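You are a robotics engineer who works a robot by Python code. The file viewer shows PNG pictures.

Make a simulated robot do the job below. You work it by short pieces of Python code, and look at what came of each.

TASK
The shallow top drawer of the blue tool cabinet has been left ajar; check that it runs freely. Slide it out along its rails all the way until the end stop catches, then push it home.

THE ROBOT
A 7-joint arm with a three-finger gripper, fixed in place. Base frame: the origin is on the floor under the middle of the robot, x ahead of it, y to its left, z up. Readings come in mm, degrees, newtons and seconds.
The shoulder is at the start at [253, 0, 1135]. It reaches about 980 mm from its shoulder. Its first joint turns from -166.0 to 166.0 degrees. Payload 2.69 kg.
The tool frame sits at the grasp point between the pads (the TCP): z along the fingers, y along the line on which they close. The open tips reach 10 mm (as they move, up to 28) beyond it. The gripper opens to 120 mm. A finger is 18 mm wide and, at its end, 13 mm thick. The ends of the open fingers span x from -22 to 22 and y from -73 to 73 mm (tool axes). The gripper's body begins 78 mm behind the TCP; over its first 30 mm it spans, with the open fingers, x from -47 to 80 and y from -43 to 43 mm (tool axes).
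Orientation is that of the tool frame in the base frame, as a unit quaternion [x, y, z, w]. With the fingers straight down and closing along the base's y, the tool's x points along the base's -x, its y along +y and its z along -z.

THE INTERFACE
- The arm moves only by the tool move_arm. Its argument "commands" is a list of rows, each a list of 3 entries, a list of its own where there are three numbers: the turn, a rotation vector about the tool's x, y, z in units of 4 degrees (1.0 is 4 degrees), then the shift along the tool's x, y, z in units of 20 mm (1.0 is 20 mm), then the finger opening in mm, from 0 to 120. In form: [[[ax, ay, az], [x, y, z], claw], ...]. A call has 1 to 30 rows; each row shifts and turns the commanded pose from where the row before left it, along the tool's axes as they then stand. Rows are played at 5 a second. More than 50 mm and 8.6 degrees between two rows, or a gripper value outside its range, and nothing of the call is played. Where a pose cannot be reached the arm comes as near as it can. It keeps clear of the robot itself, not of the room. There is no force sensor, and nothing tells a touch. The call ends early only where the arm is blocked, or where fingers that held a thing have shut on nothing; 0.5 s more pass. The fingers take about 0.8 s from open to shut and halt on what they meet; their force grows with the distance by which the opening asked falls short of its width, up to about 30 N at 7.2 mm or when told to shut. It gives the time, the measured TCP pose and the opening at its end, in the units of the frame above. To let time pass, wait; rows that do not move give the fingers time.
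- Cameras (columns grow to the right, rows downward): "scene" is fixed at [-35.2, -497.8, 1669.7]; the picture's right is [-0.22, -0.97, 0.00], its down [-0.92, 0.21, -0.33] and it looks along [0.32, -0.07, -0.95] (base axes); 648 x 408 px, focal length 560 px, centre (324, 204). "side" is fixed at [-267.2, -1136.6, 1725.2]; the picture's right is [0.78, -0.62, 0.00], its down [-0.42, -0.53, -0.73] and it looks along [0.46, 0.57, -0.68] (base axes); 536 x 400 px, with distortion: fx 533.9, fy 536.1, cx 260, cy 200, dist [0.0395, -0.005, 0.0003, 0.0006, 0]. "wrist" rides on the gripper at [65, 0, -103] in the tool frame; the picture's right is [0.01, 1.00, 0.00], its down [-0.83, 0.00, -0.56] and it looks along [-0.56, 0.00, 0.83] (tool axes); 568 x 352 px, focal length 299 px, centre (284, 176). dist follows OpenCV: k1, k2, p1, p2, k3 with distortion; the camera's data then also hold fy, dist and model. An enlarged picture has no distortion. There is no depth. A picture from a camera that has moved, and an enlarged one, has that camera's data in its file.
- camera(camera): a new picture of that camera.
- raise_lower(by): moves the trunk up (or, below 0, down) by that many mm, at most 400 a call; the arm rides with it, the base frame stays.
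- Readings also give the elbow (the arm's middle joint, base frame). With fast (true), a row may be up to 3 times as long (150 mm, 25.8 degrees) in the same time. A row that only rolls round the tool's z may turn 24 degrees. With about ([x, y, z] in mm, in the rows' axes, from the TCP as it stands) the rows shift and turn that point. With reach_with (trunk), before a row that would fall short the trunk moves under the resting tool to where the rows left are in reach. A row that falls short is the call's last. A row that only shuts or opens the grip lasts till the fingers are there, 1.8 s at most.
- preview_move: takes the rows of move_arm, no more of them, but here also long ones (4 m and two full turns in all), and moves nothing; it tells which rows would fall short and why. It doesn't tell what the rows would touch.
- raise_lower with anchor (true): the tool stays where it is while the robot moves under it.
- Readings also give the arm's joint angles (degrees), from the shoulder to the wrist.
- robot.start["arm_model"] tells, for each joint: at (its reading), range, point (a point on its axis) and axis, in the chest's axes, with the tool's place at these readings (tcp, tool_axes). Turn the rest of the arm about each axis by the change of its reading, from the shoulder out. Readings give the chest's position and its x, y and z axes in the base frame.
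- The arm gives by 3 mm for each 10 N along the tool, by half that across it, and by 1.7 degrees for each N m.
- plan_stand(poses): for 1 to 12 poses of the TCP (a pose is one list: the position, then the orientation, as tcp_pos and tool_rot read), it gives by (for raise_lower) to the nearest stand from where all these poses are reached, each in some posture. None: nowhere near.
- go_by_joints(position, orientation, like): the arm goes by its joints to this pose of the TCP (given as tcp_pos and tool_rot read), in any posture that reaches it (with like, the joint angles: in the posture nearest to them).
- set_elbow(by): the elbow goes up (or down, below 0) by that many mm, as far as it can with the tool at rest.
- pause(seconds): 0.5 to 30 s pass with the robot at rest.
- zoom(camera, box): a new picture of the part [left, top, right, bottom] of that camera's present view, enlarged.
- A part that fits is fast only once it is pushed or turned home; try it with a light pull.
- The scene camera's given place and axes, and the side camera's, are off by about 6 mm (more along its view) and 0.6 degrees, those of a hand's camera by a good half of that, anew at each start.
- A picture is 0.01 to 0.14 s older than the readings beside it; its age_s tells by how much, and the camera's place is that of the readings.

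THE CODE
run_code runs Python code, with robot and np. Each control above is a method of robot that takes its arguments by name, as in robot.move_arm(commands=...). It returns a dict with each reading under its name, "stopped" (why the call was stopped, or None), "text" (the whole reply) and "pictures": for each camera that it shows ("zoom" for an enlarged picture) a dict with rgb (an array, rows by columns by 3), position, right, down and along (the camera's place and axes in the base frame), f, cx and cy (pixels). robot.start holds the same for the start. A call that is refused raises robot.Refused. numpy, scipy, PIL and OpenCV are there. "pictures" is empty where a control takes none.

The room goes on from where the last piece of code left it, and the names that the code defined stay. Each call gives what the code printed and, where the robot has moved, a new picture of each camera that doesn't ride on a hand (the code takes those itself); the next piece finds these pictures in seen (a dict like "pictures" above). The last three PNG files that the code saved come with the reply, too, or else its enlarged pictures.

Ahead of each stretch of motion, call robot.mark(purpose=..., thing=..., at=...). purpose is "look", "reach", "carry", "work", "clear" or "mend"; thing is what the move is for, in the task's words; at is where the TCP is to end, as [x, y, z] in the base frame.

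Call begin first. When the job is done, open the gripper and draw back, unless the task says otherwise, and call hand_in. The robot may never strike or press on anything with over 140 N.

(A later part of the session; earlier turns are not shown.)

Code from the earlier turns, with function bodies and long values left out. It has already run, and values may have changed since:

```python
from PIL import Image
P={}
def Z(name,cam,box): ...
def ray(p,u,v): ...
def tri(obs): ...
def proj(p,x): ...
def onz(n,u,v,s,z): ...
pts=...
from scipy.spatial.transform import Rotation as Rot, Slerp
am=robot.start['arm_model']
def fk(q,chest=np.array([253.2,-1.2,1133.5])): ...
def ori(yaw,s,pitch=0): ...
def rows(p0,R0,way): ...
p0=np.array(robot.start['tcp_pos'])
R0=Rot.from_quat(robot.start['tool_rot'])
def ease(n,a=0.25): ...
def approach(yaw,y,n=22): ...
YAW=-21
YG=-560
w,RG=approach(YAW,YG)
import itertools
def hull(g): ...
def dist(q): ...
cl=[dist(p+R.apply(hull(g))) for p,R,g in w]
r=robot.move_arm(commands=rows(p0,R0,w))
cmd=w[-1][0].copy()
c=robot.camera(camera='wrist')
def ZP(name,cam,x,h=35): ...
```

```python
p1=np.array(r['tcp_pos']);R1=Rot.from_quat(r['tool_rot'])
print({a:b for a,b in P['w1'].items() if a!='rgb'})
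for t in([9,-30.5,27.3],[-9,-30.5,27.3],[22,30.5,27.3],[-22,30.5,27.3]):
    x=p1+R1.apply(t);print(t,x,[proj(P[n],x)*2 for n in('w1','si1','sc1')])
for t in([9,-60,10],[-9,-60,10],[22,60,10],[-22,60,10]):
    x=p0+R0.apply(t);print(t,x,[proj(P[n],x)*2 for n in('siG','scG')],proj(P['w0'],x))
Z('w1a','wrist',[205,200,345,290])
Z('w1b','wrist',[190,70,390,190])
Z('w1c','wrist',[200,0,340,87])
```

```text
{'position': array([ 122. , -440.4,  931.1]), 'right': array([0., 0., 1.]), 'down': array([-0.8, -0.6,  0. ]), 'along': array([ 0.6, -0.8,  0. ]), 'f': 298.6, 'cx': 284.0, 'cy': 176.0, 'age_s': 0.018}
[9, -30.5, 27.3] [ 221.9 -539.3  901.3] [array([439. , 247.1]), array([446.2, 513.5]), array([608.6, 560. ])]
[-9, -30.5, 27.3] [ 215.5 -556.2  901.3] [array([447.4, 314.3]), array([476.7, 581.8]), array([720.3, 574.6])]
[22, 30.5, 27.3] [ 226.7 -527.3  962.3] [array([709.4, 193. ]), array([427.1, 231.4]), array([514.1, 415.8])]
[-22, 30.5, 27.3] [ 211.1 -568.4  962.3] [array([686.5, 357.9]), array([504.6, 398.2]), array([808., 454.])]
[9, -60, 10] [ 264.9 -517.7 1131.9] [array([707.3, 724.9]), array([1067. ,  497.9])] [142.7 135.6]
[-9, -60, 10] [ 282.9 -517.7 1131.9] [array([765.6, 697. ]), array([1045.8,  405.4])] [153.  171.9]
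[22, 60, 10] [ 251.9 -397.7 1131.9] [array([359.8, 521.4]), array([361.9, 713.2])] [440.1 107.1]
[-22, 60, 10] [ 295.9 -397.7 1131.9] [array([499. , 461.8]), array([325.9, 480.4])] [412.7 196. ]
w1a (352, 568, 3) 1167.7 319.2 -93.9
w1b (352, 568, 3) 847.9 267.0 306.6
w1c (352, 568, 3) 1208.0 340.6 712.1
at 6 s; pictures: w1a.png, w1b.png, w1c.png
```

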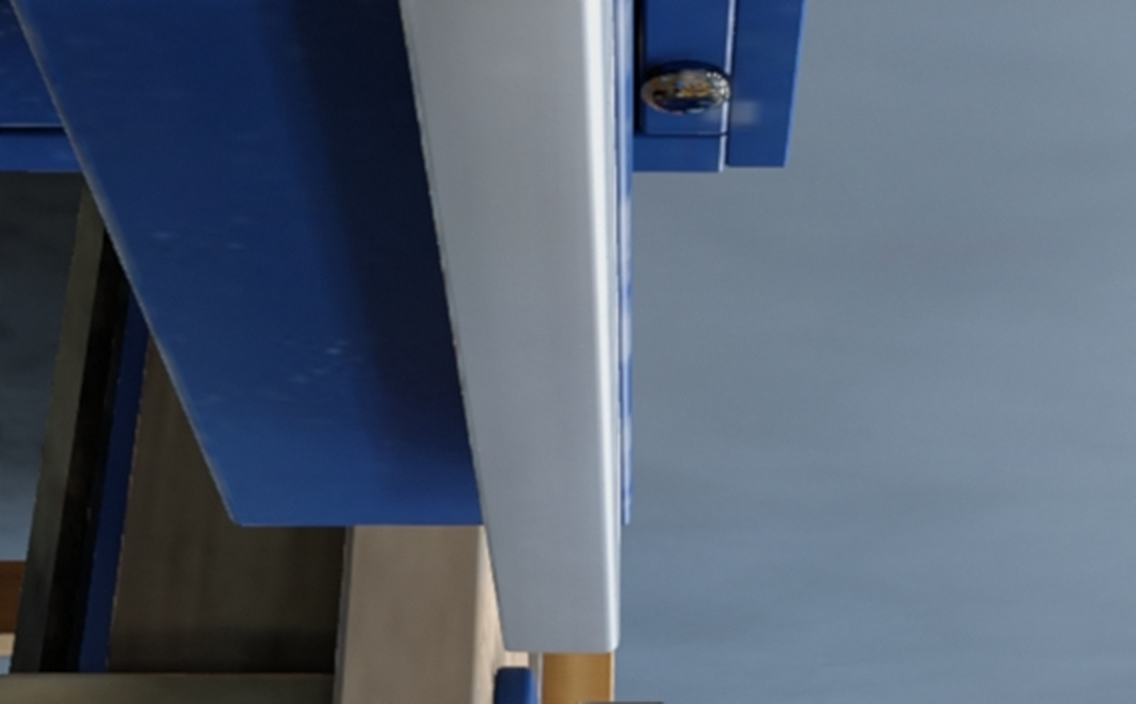

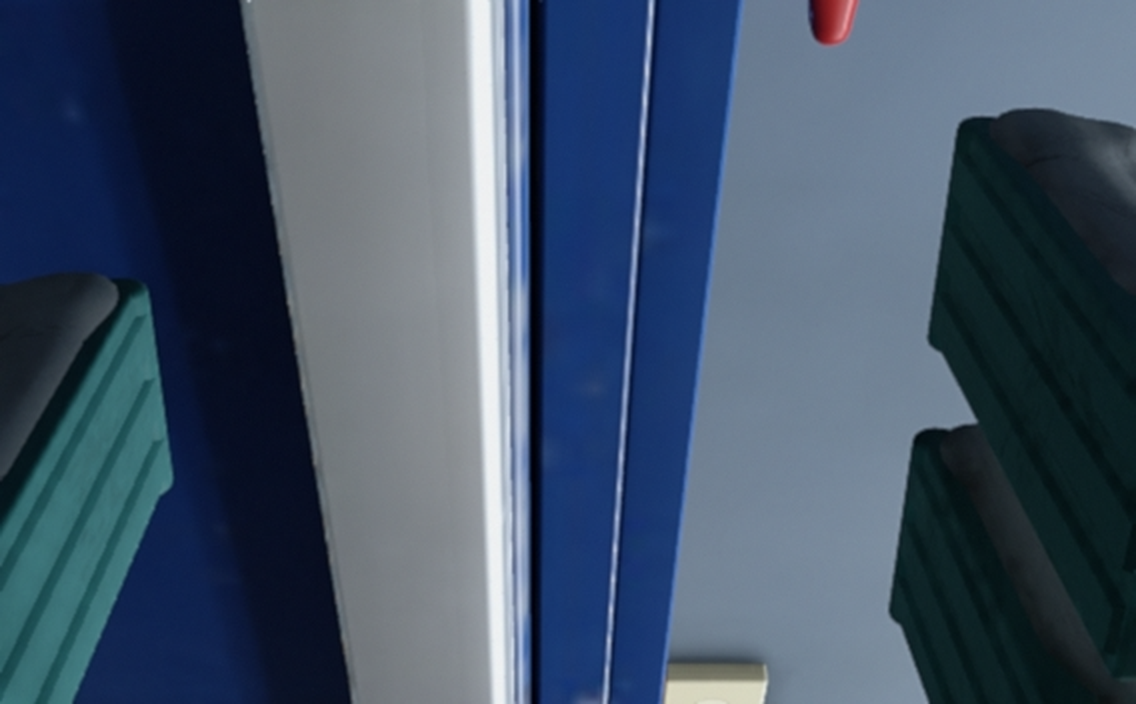

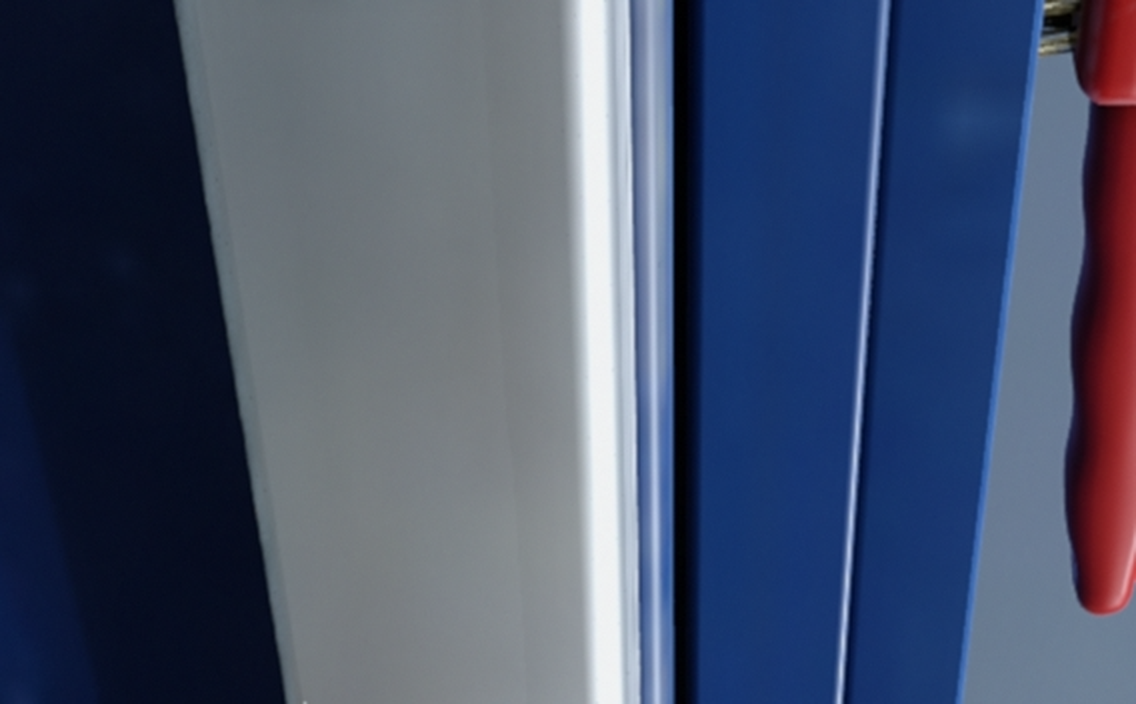

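```python
from scipy.optimize import least_squares
np.set_printoptions(precision=2,suppress=True)
def camof(n): return 'wrist' if n[0]=='w' else ('scene' if n[:2]=='sc' else 'side')
def corr(p,d):
    M=np.array([p['right'],p['down'],p['along']]).T
    M2=M@Rot.from_rotvec(np.radians(d[3:])).as_matrix()
    q=dict(p);q['position']=p['position']+M@d[:3];q['right'],q['down'],q['along']=M2.T;return q
obs={k:list(v) for k,v in pts.items() if k[0]=='h' or k=='F'}
obs['hR_lipbot'].append(('w1a',503,652,2));obs['hR_topfront'].append(('w1a',619,652,2))
fing=[('siG',0,[22,60,10],363,482),('siG',0,[-22,60,10],506,424),('scG',0,[22,60,10],344,708),('scG',0,[9,-60,10],1056,488),
('si1',1,[9,-30.5,27.3],446,462),('si1',1,[-9,-30.5,27.3],477,531),('si1',1,[-22,30.5,27.3],505,341),
('w1b',1,[9,-30.5,27.3],147,281),('w1b',1,[-9,-30.5,27.3],175,484),('w1b',1,[22,30.5,27.3],958,118),('w1b',1,[-22,30.5,27.3],888,612),
('w0',0,[22,60,10],447,101),('w0',0,[-22,60,10],418,192),('w0',0,[9,-60,10],134,132),('w0',0,[-9,-60,10],145,170)]
lines=[('w1c',174,0,'b'),('w1c',286,700,'b'),('w1c',612,0,'t'),('w1c',627,700,'t')]
def model(g):
    x,y,z,yaw,hw,dp,h=g[:7];Rz=Rot.from_euler('z',yaw,degrees=True);o=np.array([x,y,z]);m={}
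    for s,sg in(('L',1),('R',-1)):
        m[f'h{s}_root']=o+Rz.apply([dp,sg*hw,0]);m[f'h{s}_topfront']=o+Rz.apply([0,sg*hw,0]);m[f'h{s}_lipbot']=o+Rz.apply([0,sg*hw,-h])
    m['F']=g[7:10];return m
def res(v):
    D={'scene':v[:6],'side':v[6:12],'wrist':v[12:18]};m=model(v[18:28]);out=[]
    def add(n,x,u,vv,s,sig):
        p=corr(P[n],D[camof(n)]);z=(x-p['position'])@p['along']
        out.extend((proj(p,x)-[u/s,vv/s])*z/p['f']/sig)
    for k,o in obs.items():
        for n,u,vv,s in o: add(n,m[k],u,vv,s,0.6 if n[0]!='w' else 1.0)
    for n,i,t,u,vv in fing:
        t=np.array(t,float);t[1]+=np.sign(t[1])*v[28+i];t[2]+=v[30+i]
        add(n,(p0,p1)[i]+(R0,R1)[i].apply(t),u,vv,1 if n=='w0' else 2,0.5 if n[0]=='w' else 1.2)
    for n,u,vv,k in lines:
        o,d=ray(corr(P[n],D['wrist']),u/2,vv/2);k='lipbot' if k=='b' else 'topfront'
        a,b=m['hL_'+k],m['hR_'+k];nn=np.cross(d,b-a);out.append((a-o)@nn/np.linalg.norm(nn)/0.5)
    sg=np.array([6,6,10,.6,.6,.6]);out.extend(v[:6]/sg);out.extend(v[6:12]/sg);out.extend(v[12:18]/sg/.55);out.extend(v[28:32]/1.5)
    return np.array(out)
v0=np.concatenate([np.zeros(18),[259,-650,935,0,288,33,22,388,-365,960],np.zeros(4)])
S=least_squares(res,v0);v=S.x
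print(v[:18].reshape(3,6));print(v[18:]);print(np.sqrt(np.diag(np.linalg.inv(S.jac.T@S.jac)))[18:]);print(S.fun)
D={'scene':v[:6],'side':v[6:12],'wrist':v[12:18]};G=v[18:28].copy()
```

```text
[[ 3.62  0.58  1.05 -0.04 -0.17  0.07]
 [-1.25  3.95 -4.14 -0.28  0.05 -0.28]
 [ 0.27  1.57  4.73  0.01 -0.03  0.17]]
[ 262.42 -650.32  927.53   -0.06  291.62   33.5    23.45  396.57 -359.62
  946.88    0.54    0.61   -0.56    0.33]
[0.65 0.94 0.36 0.21 1.11 0.41 0.4  2.17 1.85 2.49 0.52 0.33 0.83 0.71]
[-0.22 -0.09 -0.06 -0.26 -0.31 -0.35 -0.01 -0.19  0.01  0.65 -0.17  0.12
  0.13  0.33  0.05 -0.71  0.03 -0.19  0.27  0.09  0.47  0.18  0.65 -0.34
 -0.33 -0.25 -0.35  0.03 -0.95  0.21 -0.14  0.08  0.31  0.03  0.07 -0.04
  0.04 -0.13  0.17  0.25 -0.68  0.13  0.12 -0.13  0.27  0.12  0.15  0.19
  0.01  0.02  0.18  0.25 -0.4   0.6  -0.63 -0.05 -0.65  0.56 -0.5  -0.31
  0.78 -0.69  0.36  1.5   0.44 -0.6   0.92 -0.59 -0.33 -0.37  0.37  0.4
  0.6   0.1   0.11 -0.07 -0.29  0.11 -0.21  0.66 -0.41 -0.46  0.09 -0.46
  0.08  0.47  0.86  0.04 -0.1   0.53  0.36  0.4  -0.37  0.22]
at 6 s; pictures: none, as the robot has not moved
```

```python
def go(way):
    global cmd,r
    r=robot.move_arm(commands=rows(cmd,RG,[(p,RG,g) for p,g in way]))
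    cmd=np.array(way[-1][0],float)
    print('cmd',cmd,'tcp',r['tcp_pos'],'err',np.array(r['tcp_pos'])-cmd,'rot',np.degrees((Rot.from_quat(r['tool_rot'])*RG.inv()).as_rotvec()),'w',r['gripper_width'],'stop',r['stopped'],'t',r['clock'],r['joint angles'])
    return r
a=cmd.copy();e=np.array([260,YG,915.4]);c=np.array([218,-546,915.4])
way=[((1-s)**2*a+2*s*(1-s)*c+s*s*e,60-12*s) for s in ease(7,0.4)]+[(e,0)]
go(way)
ZP('si2','side',[275,-560,920]);ZP('sc2','scene',[275,-560,920],45);Z('w2','wrist',[190,70,390,190])
```

```text
cmd [ 260.  -560.   915.4] tcp [258.7, -560.3, 916.9] err [-1.3 -0.3  1.5] rot [ 0.25 -0.22 -0.27] w 23.8 stop None t 8.1 [114.5, 69.1, 0.2, 93.8, 87.0, 91.0, -72.8]
si2 (396, 536, 3) 3031.5 94.8 50.8
sc2 (408, 648, 3) 2539.8 353.5 376.2
w2 (352, 568, 3) 847.9 267.0 306.6
at 8 s; pictures: scene, side, si2.png, sc2.png, w2.png
```

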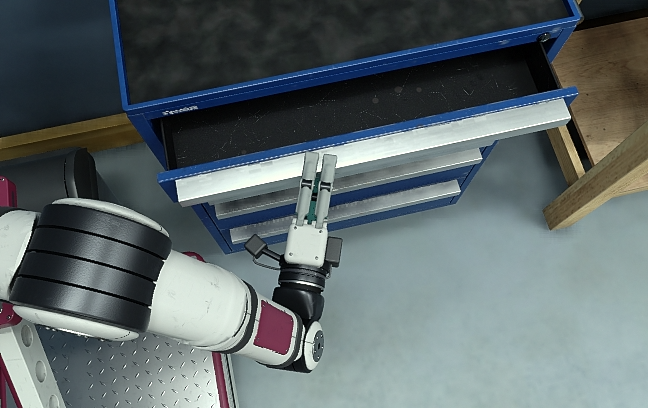

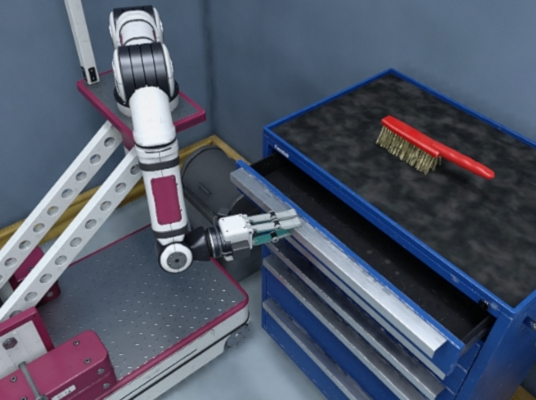

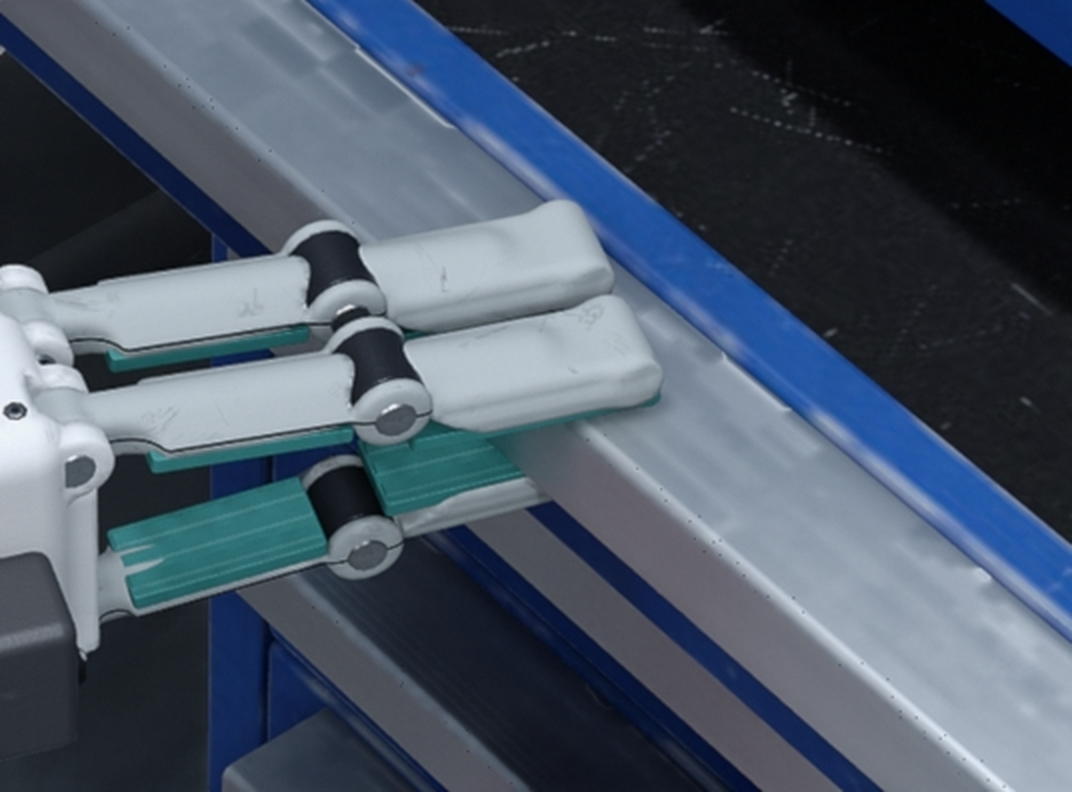

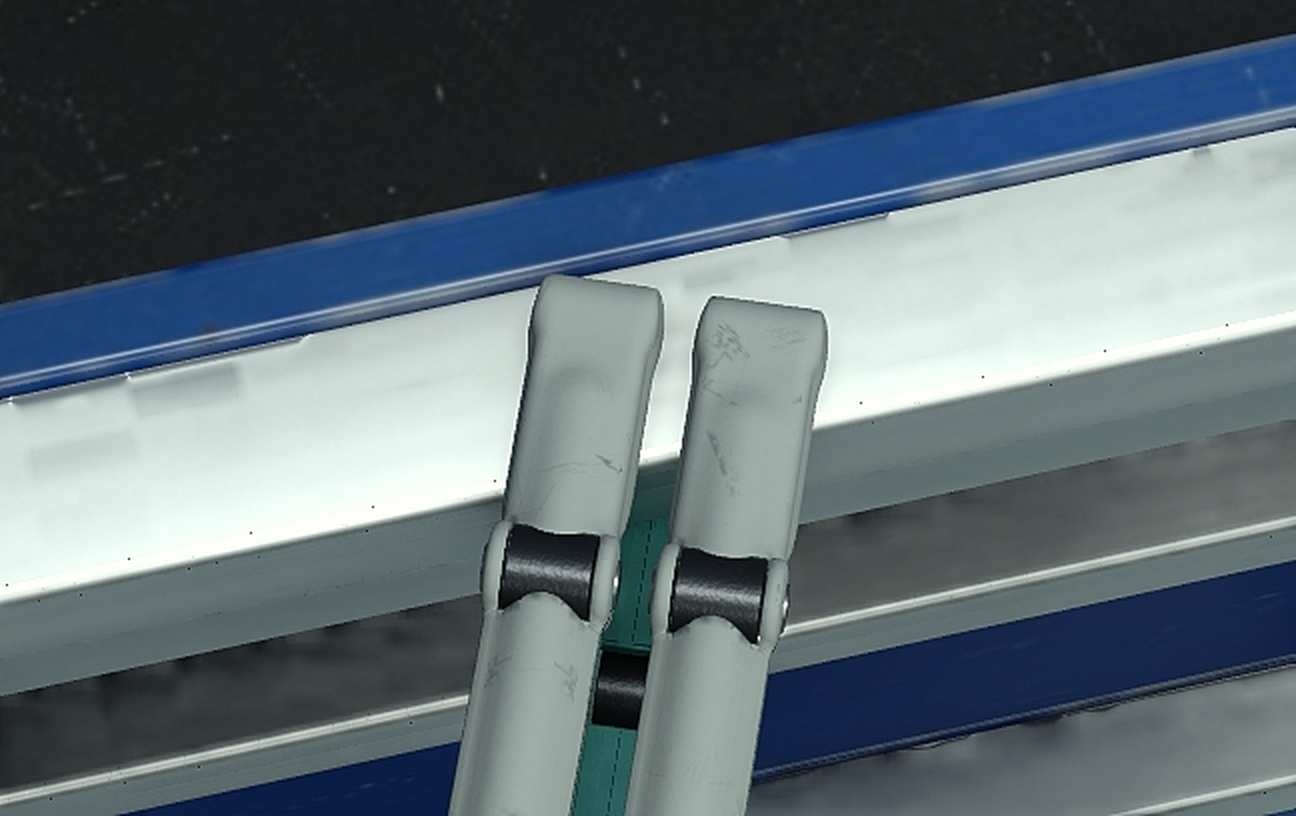

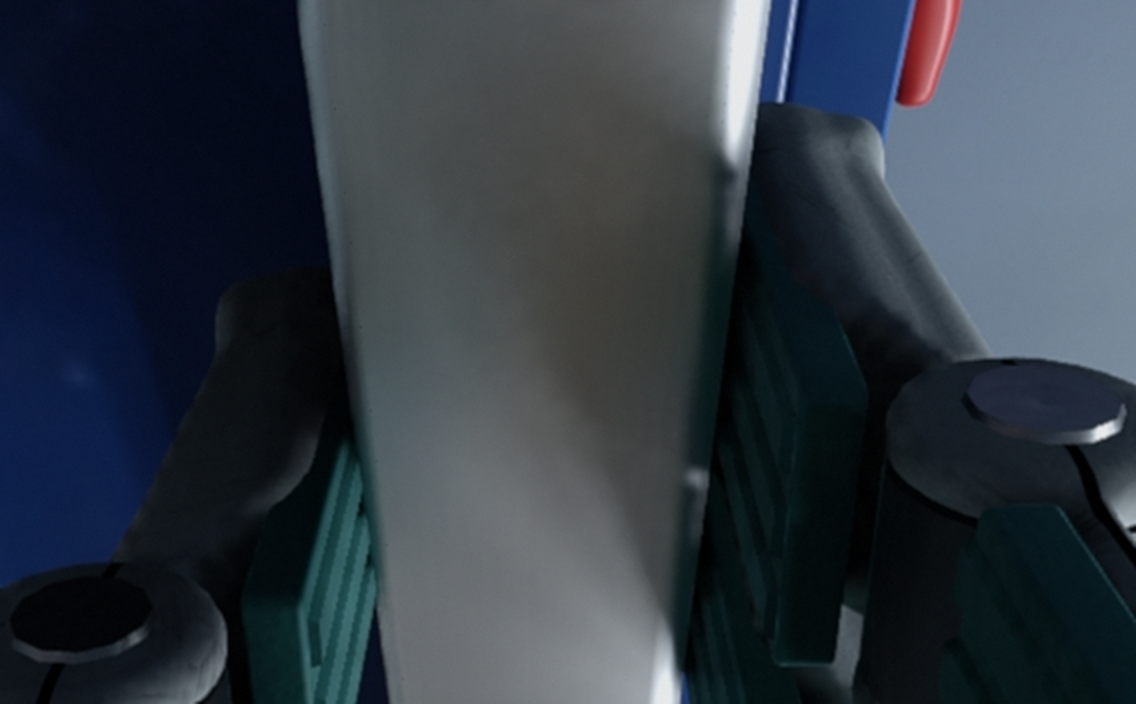

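```python
from scipy.ndimage import map_coordinates, gaussian_filter1d
def C(n): return corr(P[n],D[camof(n)])
def face(xg,y=-800,name='scm'):
    u,v=proj(C('scene'),[xg,y,927.5]);v=min(v,372)
    P[name]=robot.zoom(camera='scene',box=[int(u-55),int(v-35),int(u+55),int(v+35)])['pictures']['zoom']
    p=C(name);im=p['rgb'].astype(float);xs=np.arange(xg-25,xg+30,0.1);out=[]
    for yy in np.arange(y-30,y+31,10):
        uv=np.array([proj(p,[x,yy,927.5]) for x in xs])
        s=map_coordinates(im[...,0],[uv[:,1],uv[:,0]],order=1,mode='nearest')
        out.append(xs[np.argmin(gaussian_filter1d(s,4,order=1))])
    return float(np.median(out)),float(np.std(out))
f0=face(296);print('face',f0)
o,d=ray(C('siR'),457/2,678/2);print('2nd handle lip',o+d*(-941.9-o[1])/d[1])
o,d=ray(C('siR'),476/2,765/2);print('3rd handle root',o+d*(-941.9-o[1])/d[1])
OFF=f0[0]-r['tcp_pos'][0]
def slide(x,n,a=0.3,g=0):
    s0=cmd.copy();e=np.array([x,cmd[1],cmd[2]])
    go([(s0+(e-s0)*s,g) for s in ease(n,a)])
    f=face(r['tcp_pos'][0]+OFF);print('face',f,'slip',f[0]-r['tcp_pos'][0]-OFF);return f[0]
robot.mark(purpose='work',thing='top drawer, pulled out to its end stop',at=[20,YG,915])
slide(100,11)
ZP('si3','side',[250,-930,890],70);ZP('sc3','scene',[115,-560,920],45)
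```

```text
face (296.0000000000057, 1.2743946141811022)
2nd handle lip [ 363.67 -941.9   715.47]
3rd handle root [ 394.95 -941.9   647.25]
cmd [ 100.  -560.   915.4] tcp [100.5, -559.4, 916.4] err [0.5 0.6 1. ] rot [-0.03 -0.81  0.27] w 23.2 stop None t 10.7 [126.8, 76.2, -2.2, 72.4, 77.1, 101.2, -59.9]
face (137.10000000000431, 0.053452248382481846) slip -0.7000000000013813
Traceback (most recent call last):
  File "code12", line 23, in <module>
    ZP('si3','side',[250,-930,890],70);ZP('sc3','scene',[115,-560,920],45)
    ~~^^^^^^^^^^^^^^^^^^^^^^^^^^^^^^^^
  File "code8", line 19, in ZP
    Z(name,cam,[int(u-h*asp),int(v-h),int(u+h*asp),int(v+h)])
    ~^^^^^^^^^^^^^^^^^^^^^^^^^^^^^^^^^^^^^^^^^^^^^^^^^^^^^^^^
  File "code2", line 4, in Z
    r=robot.zoom(camera=cam,box=box)
Refused: 435 is not a number from 0 to 400
at 11 s; pictures: scene, side, 049_zoom.png, 051_zoom.png
```

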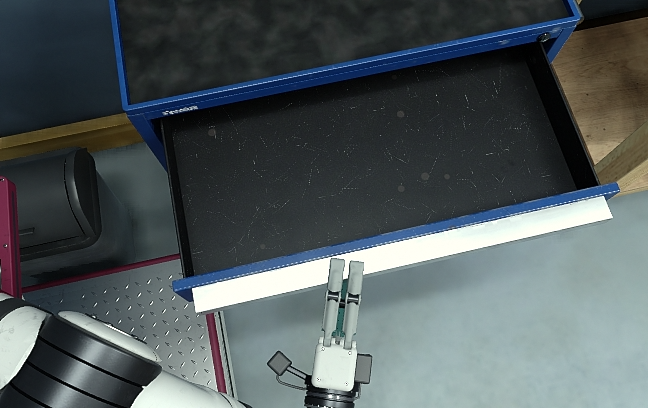

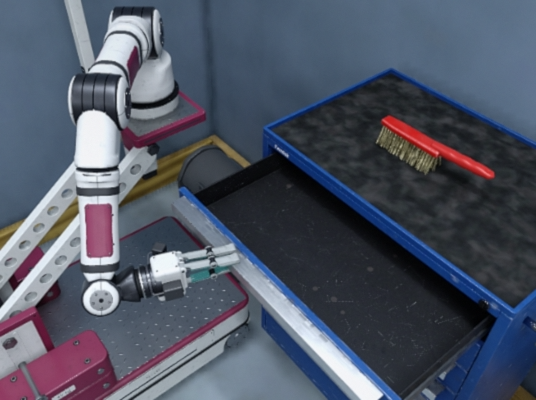

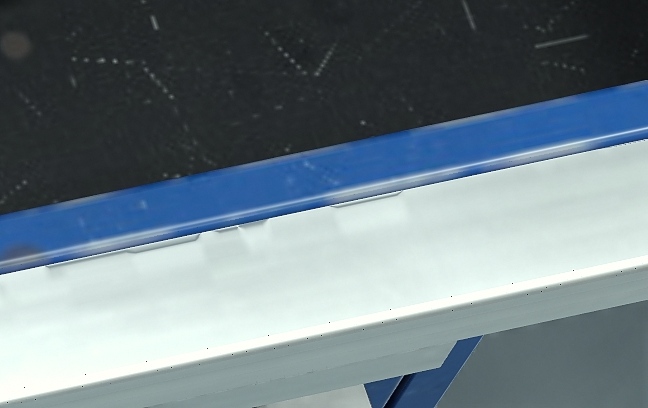

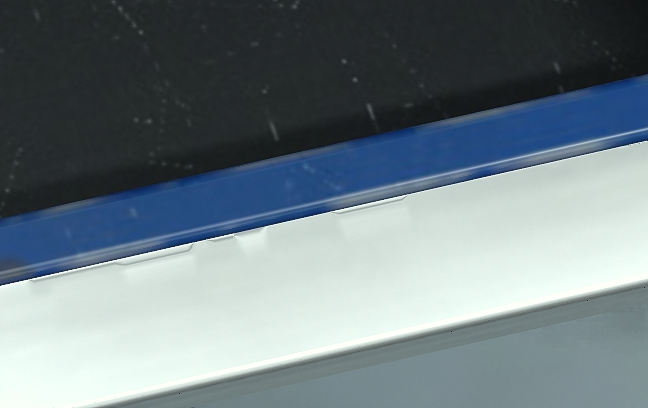

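```python
Z('si3','side',[385,300,515,400]);Z('sc3','scene',[120,95,240,200]);Z('sc3b','scene',[500,25,640,200])
```

```text
si3 (396, 536, 3) 2131.6 -483.1 -393.4
sc3 (408, 648, 3) 2177.9 883.5 423.5
sc3b (408, 648, 3) 1306.7 -107.4 417.3
at 11 s; pictures: si3.png, sc3.png, sc3b.png
```

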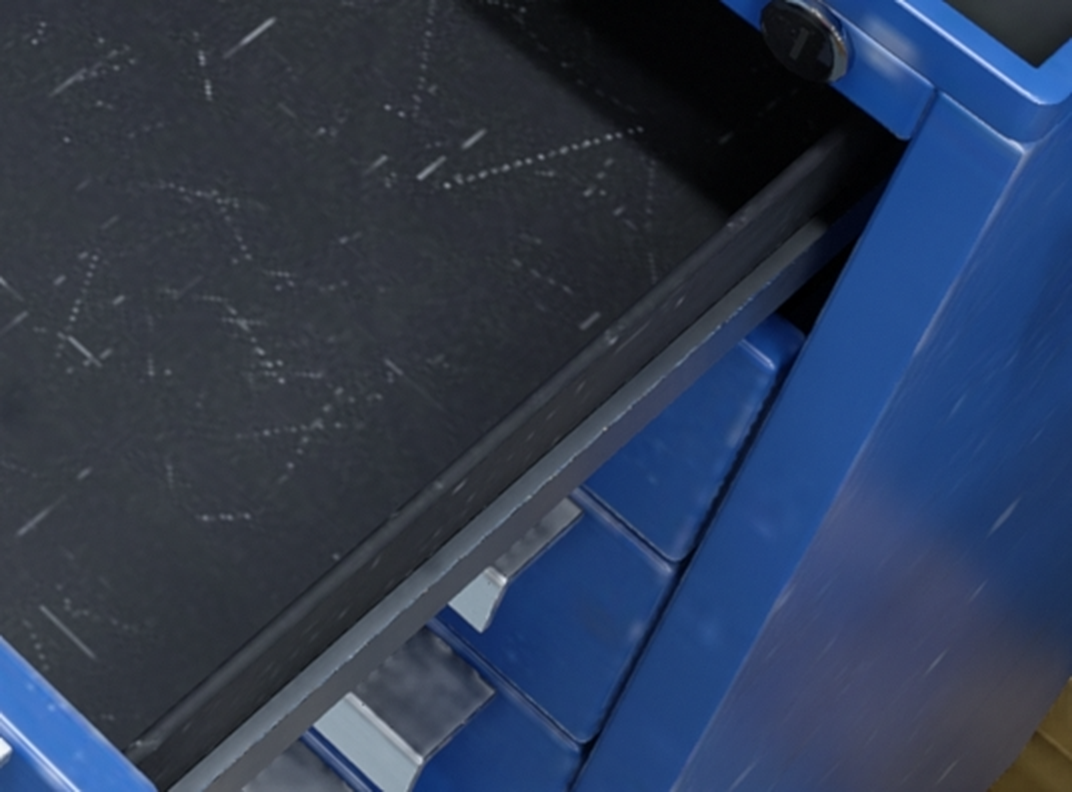

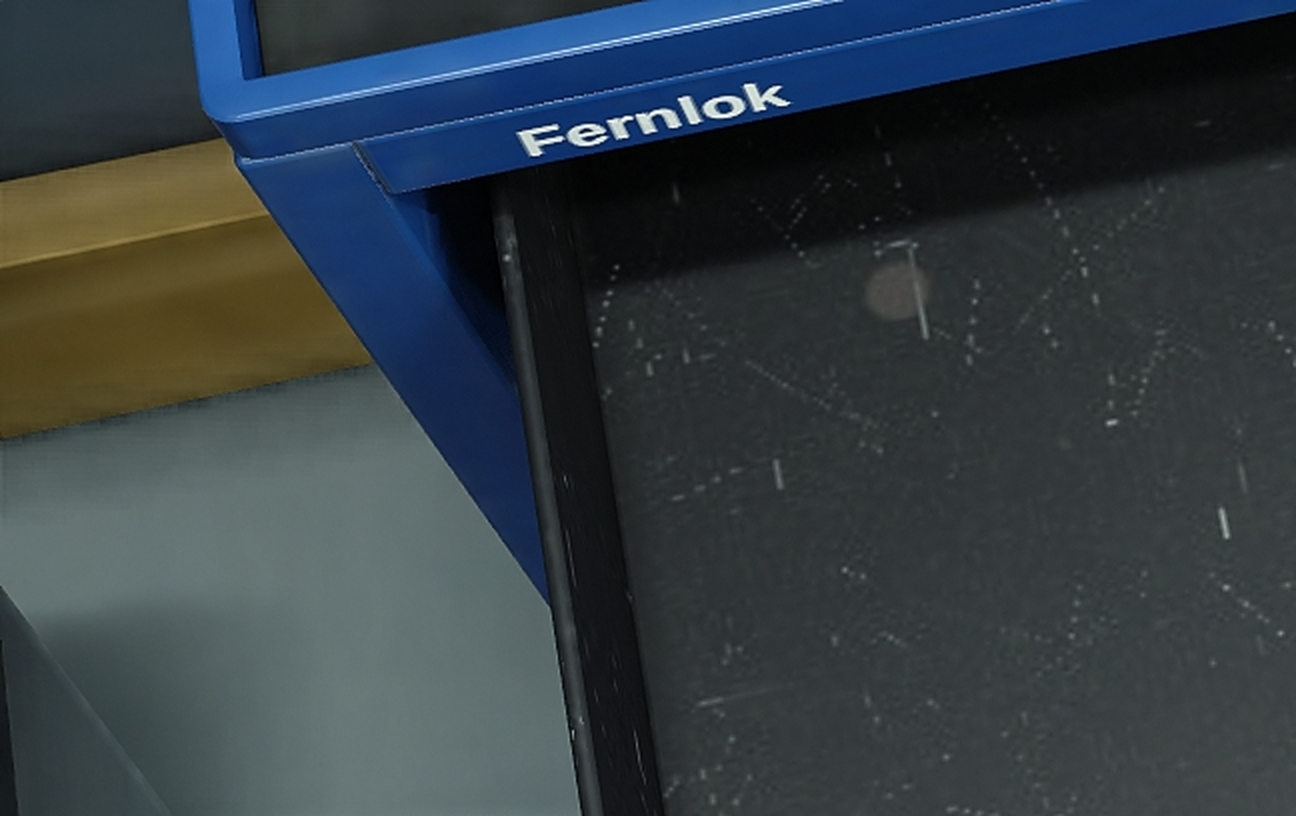

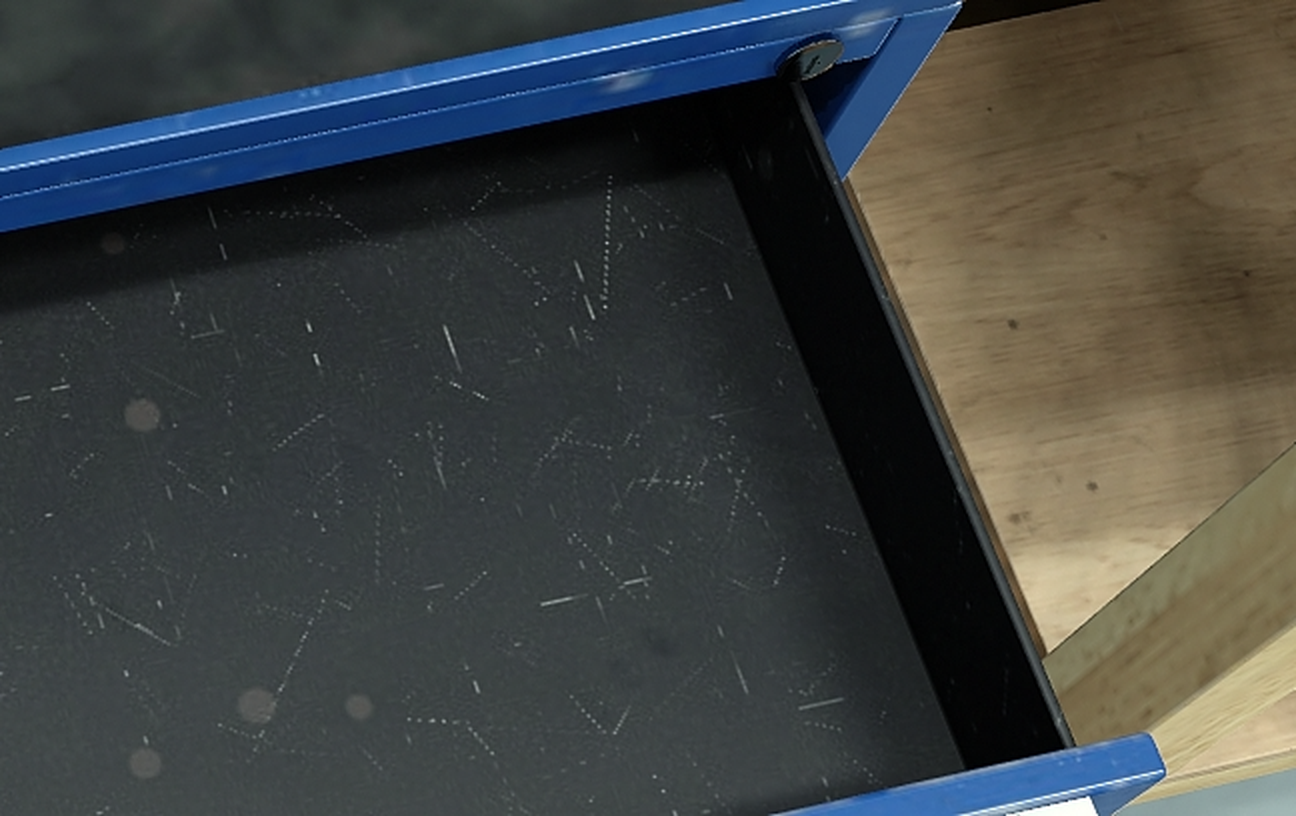

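```python
for i in range(7):
    f=slide(cmd[0]-22,2,0.3)
    if r['stopped'] or r['tcp_pos'][0]-cmd[0]>2.5 or f-r['tcp_pos'][0]-OFF>1.5: break
ZP('sc4','scene',[cmd[0]+25,-560,920],40);Z('w4','wrist',[190,70,390,190]);Z('si4','side',[385,280,535,400])
```

```text
cmd [  78.  -560.   915.4] tcp [78.6, -558.4, 916.8] err [0.6 1.6 1.4] rot [-0.1  -0.86  0.31] w 23.2 stop None t 11.4 [128.3, 77.7, -2.6, 68.2, 76.6, 102.9, -57.6]
face (115.4000000000043, 0.06388765649999036) slip -0.5000000000013927
cmd [  56.  -560.   915.4] tcp [55.7, -559.7, 916.2] err [-0.3  0.3  0.8] rot [-0.05 -0.92  0.38] w 23.2 stop None t 12.1 [130.6, 79.6, -1.3, 63.5, 74.9, 103.7, -54.8]
face (92.10000000000433, 0.07284313590846421) slip -0.9000000000013699
cmd [  34.  -560.   915.4] tcp [33.7, -559.9, 916.5] err [-0.3  0.1  1.1] rot [-0.15 -0.79  0.38] w 23.2 stop None t 12.8 [132.1, 81.6, -1.4, 58.1, 74.5, 105.6, -51.9]
face (69.40000000000603, 0.04517539514526) slip -1.5999999999996675
cmd [  12.  -560.   915.4] tcp [11.5, -559.2, 916.4] err [-0.5  0.8  1. ] rot [-0.15 -0.79  0.38] w 23.2 stop None t 13.6 [133.6, 84.0, -1.4, 52.2, 74.4, 107.4, -48.6]
face (48.00000000000604, 0.04948716593054006) slip -0.7999999999996561
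cmd [ -10.  -560.   915.4] tcp [-10.9, -559.4, 915.3] err [-0.9  0.6 -0.1] rot [-0.15 -0.79  0.38] w 23.2 stop None t 14.3 [135.1, 87.1, -1.2, 44.6, 74.6, 109.5, -44.4]
face (25.300000000005717, 0.049487165930540054) slip -1.09999999999998
cmd [ -32.  -560.   915.4] tcp [-17.3, -560.4, 916.4] err [14.7 -0.4  1. ] rot [-0.24 -0.66  1.77] w 23.8 stop None t 15.0 [135.5, 90.0, -0.7, 37.8, 74.4, 111.5, -40.7]
face (20.100000000005604, 0.045175395145263204) slip 0.09999999999990905
sc4 (408, 648, 3) 2858.5 112.4 -606.9
w4 (352, 568, 3) 847.9 267.0 306.6
si4 (396, 536, 3) 1776.5 -375.2 -262.0
at 15 s; pictures: scene, side, sc4.png, w4.png, si4.png
```

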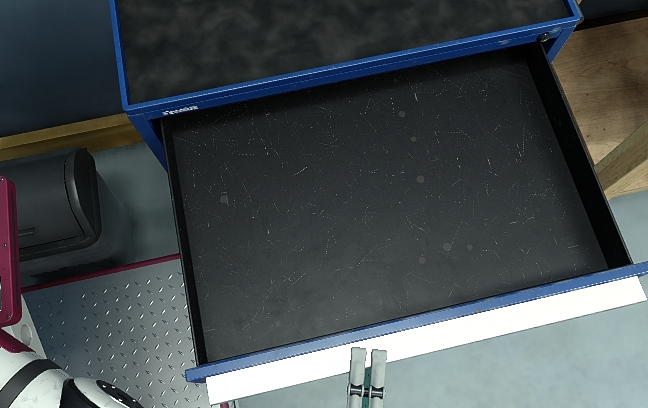

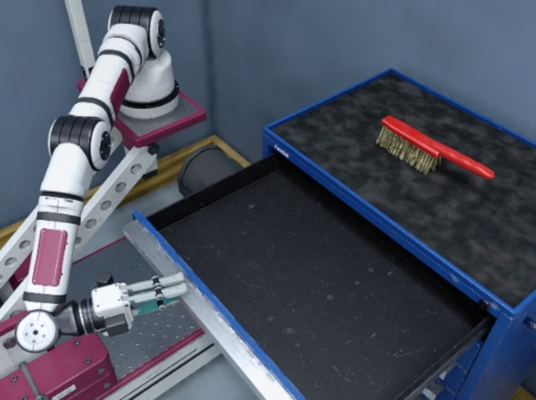

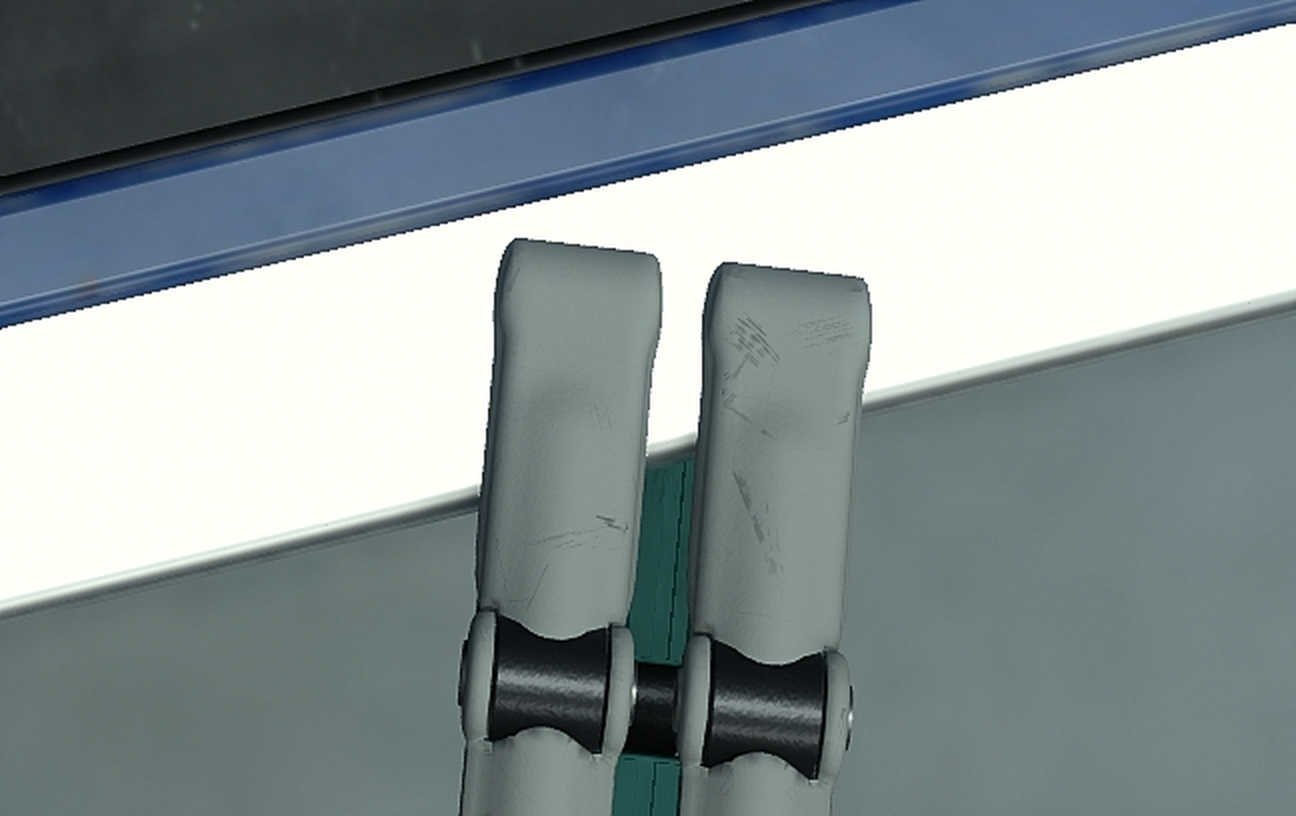

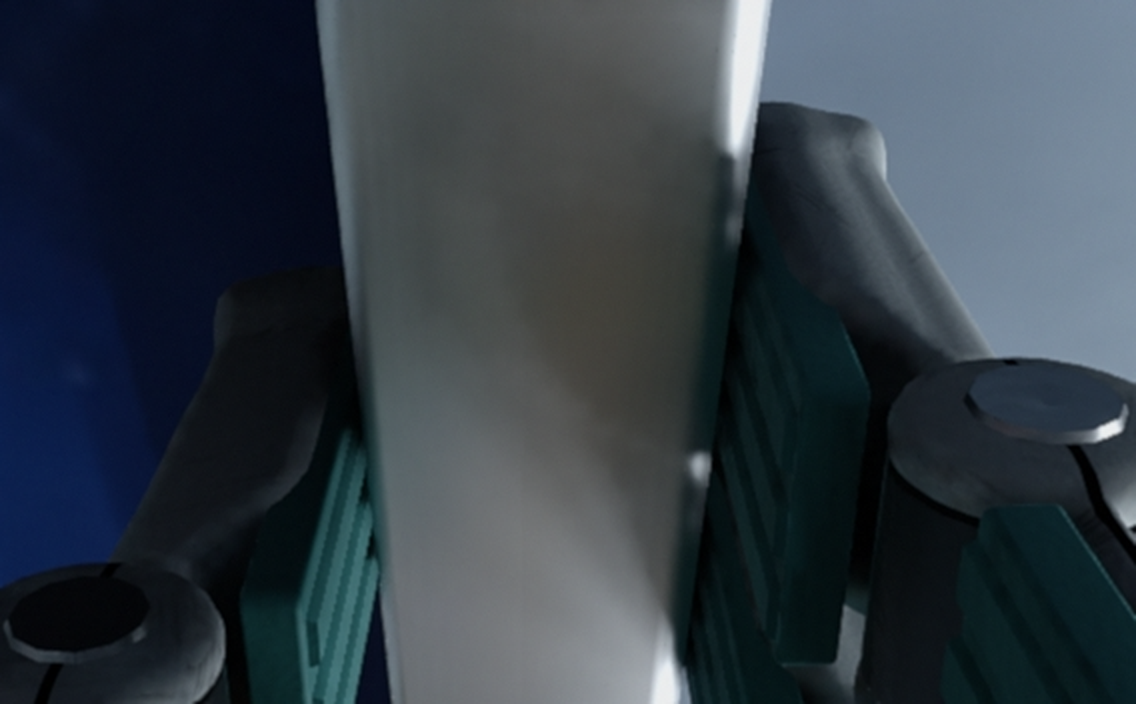

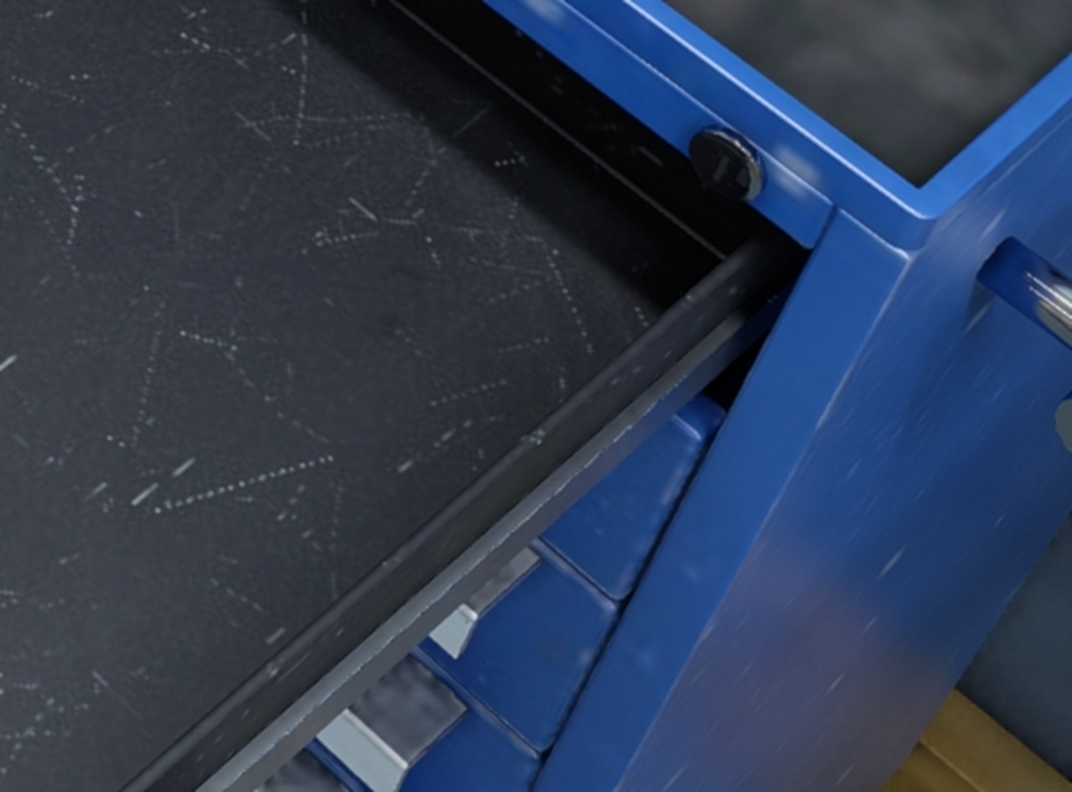

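```python
print(r['text'])
print(fk(r['joint angles'],np.array(r['chest position']))[0][-1])
for x in(-50,-60,-70,-90,364):
    print(x,robot.preview_move(commands=rows(cmd,RG,[([x,cmd[1],cmd[2]],RG,0)]))['text'][:140])
```

```text
clock: 15.0
tcp_pos: [-17.3, -560.4, 916.4]
tool_rot: [0.573, 0.407, 0.412, 0.58]
gripper_width: 23.8
joint angles: [135.5, 90.0, -0.7, 37.8, 74.4, 111.5, -40.7]
elbow: [-29.0, -273.1, 1095.8]
joints allow a turn about the tool's z of: [210.0, -130.0]
trunk travel left (down, up): [-432.0, 154.0]
chest position: [255.0, -0.6, 1133.8]
chest axes: [[1.0, 0.0006, -0.0012], [-0.0006, 1.0, 0.0003], [0.0012, -0.0003, 1.0]]
[ -17.6  -559.62  917.84]
-50 every row is in reach
-60 every row is in reach
-70 would fall short: row 1 (row 1: joint 6 at its end (1 is at the shoulder); short by 12.0 mm and 0.0 degrees; the last pose is in reach with 
-90 would fall short: row 1 (row 1: joint 6 at its end (1 is at the shoulder); short by 33.0 mm and 0.0 degrees; the last pose is in reach with 
364 every row is in reach
at 15 s; pictures: scene, side
```

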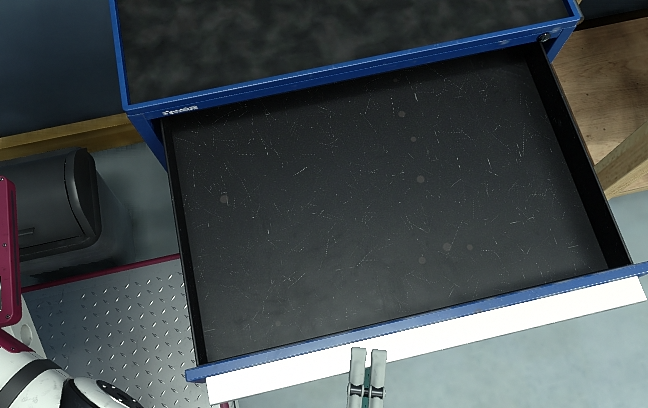

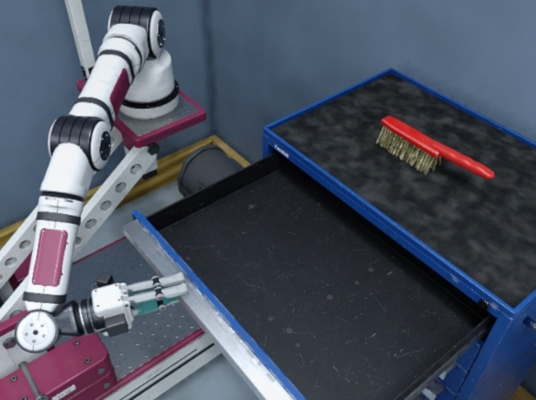

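```python
robot.mark(purpose='work',thing='top drawer, pushed home',at=[360,YG,916])
st=np.array([7,15,21]+[25]*11+[22,18,14,10,7,5,3]);st=st*(365-cmd[0])/st.sum()
go([(np.array([x,YG,915.4]),0) for x in cmd[0]+np.cumsum(st)])
print(face(396))
Z('si5','side',[440,280,535,375]);ZP('sc5','scene',[380,-560,920],40);Z('w5','wrist',[100,150,420,350])
```

```text
cmd [ 365.  -560.   915.4] tcp [359.4, -560.6, 915.9] err [-5.6 -0.6  0.5] rot [-0.03 -0.81 -0.32] w 23.8 stop None t 19.4 [112.1, 68.4, 10.6, 100.6, 91.4, 80.4, -78.9]
(396.6000000000058, 1.7244934186658298)
si5 (396, 536, 3) 2248.0 -617.0 -331.6
sc5 (408, 648, 3) 2837.5 435.4 710.2
w5 (352, 568, 3) 525.5 326.2 45.8
at 19 s; pictures: scene, side, si5.png, sc5.png, w5.png
```

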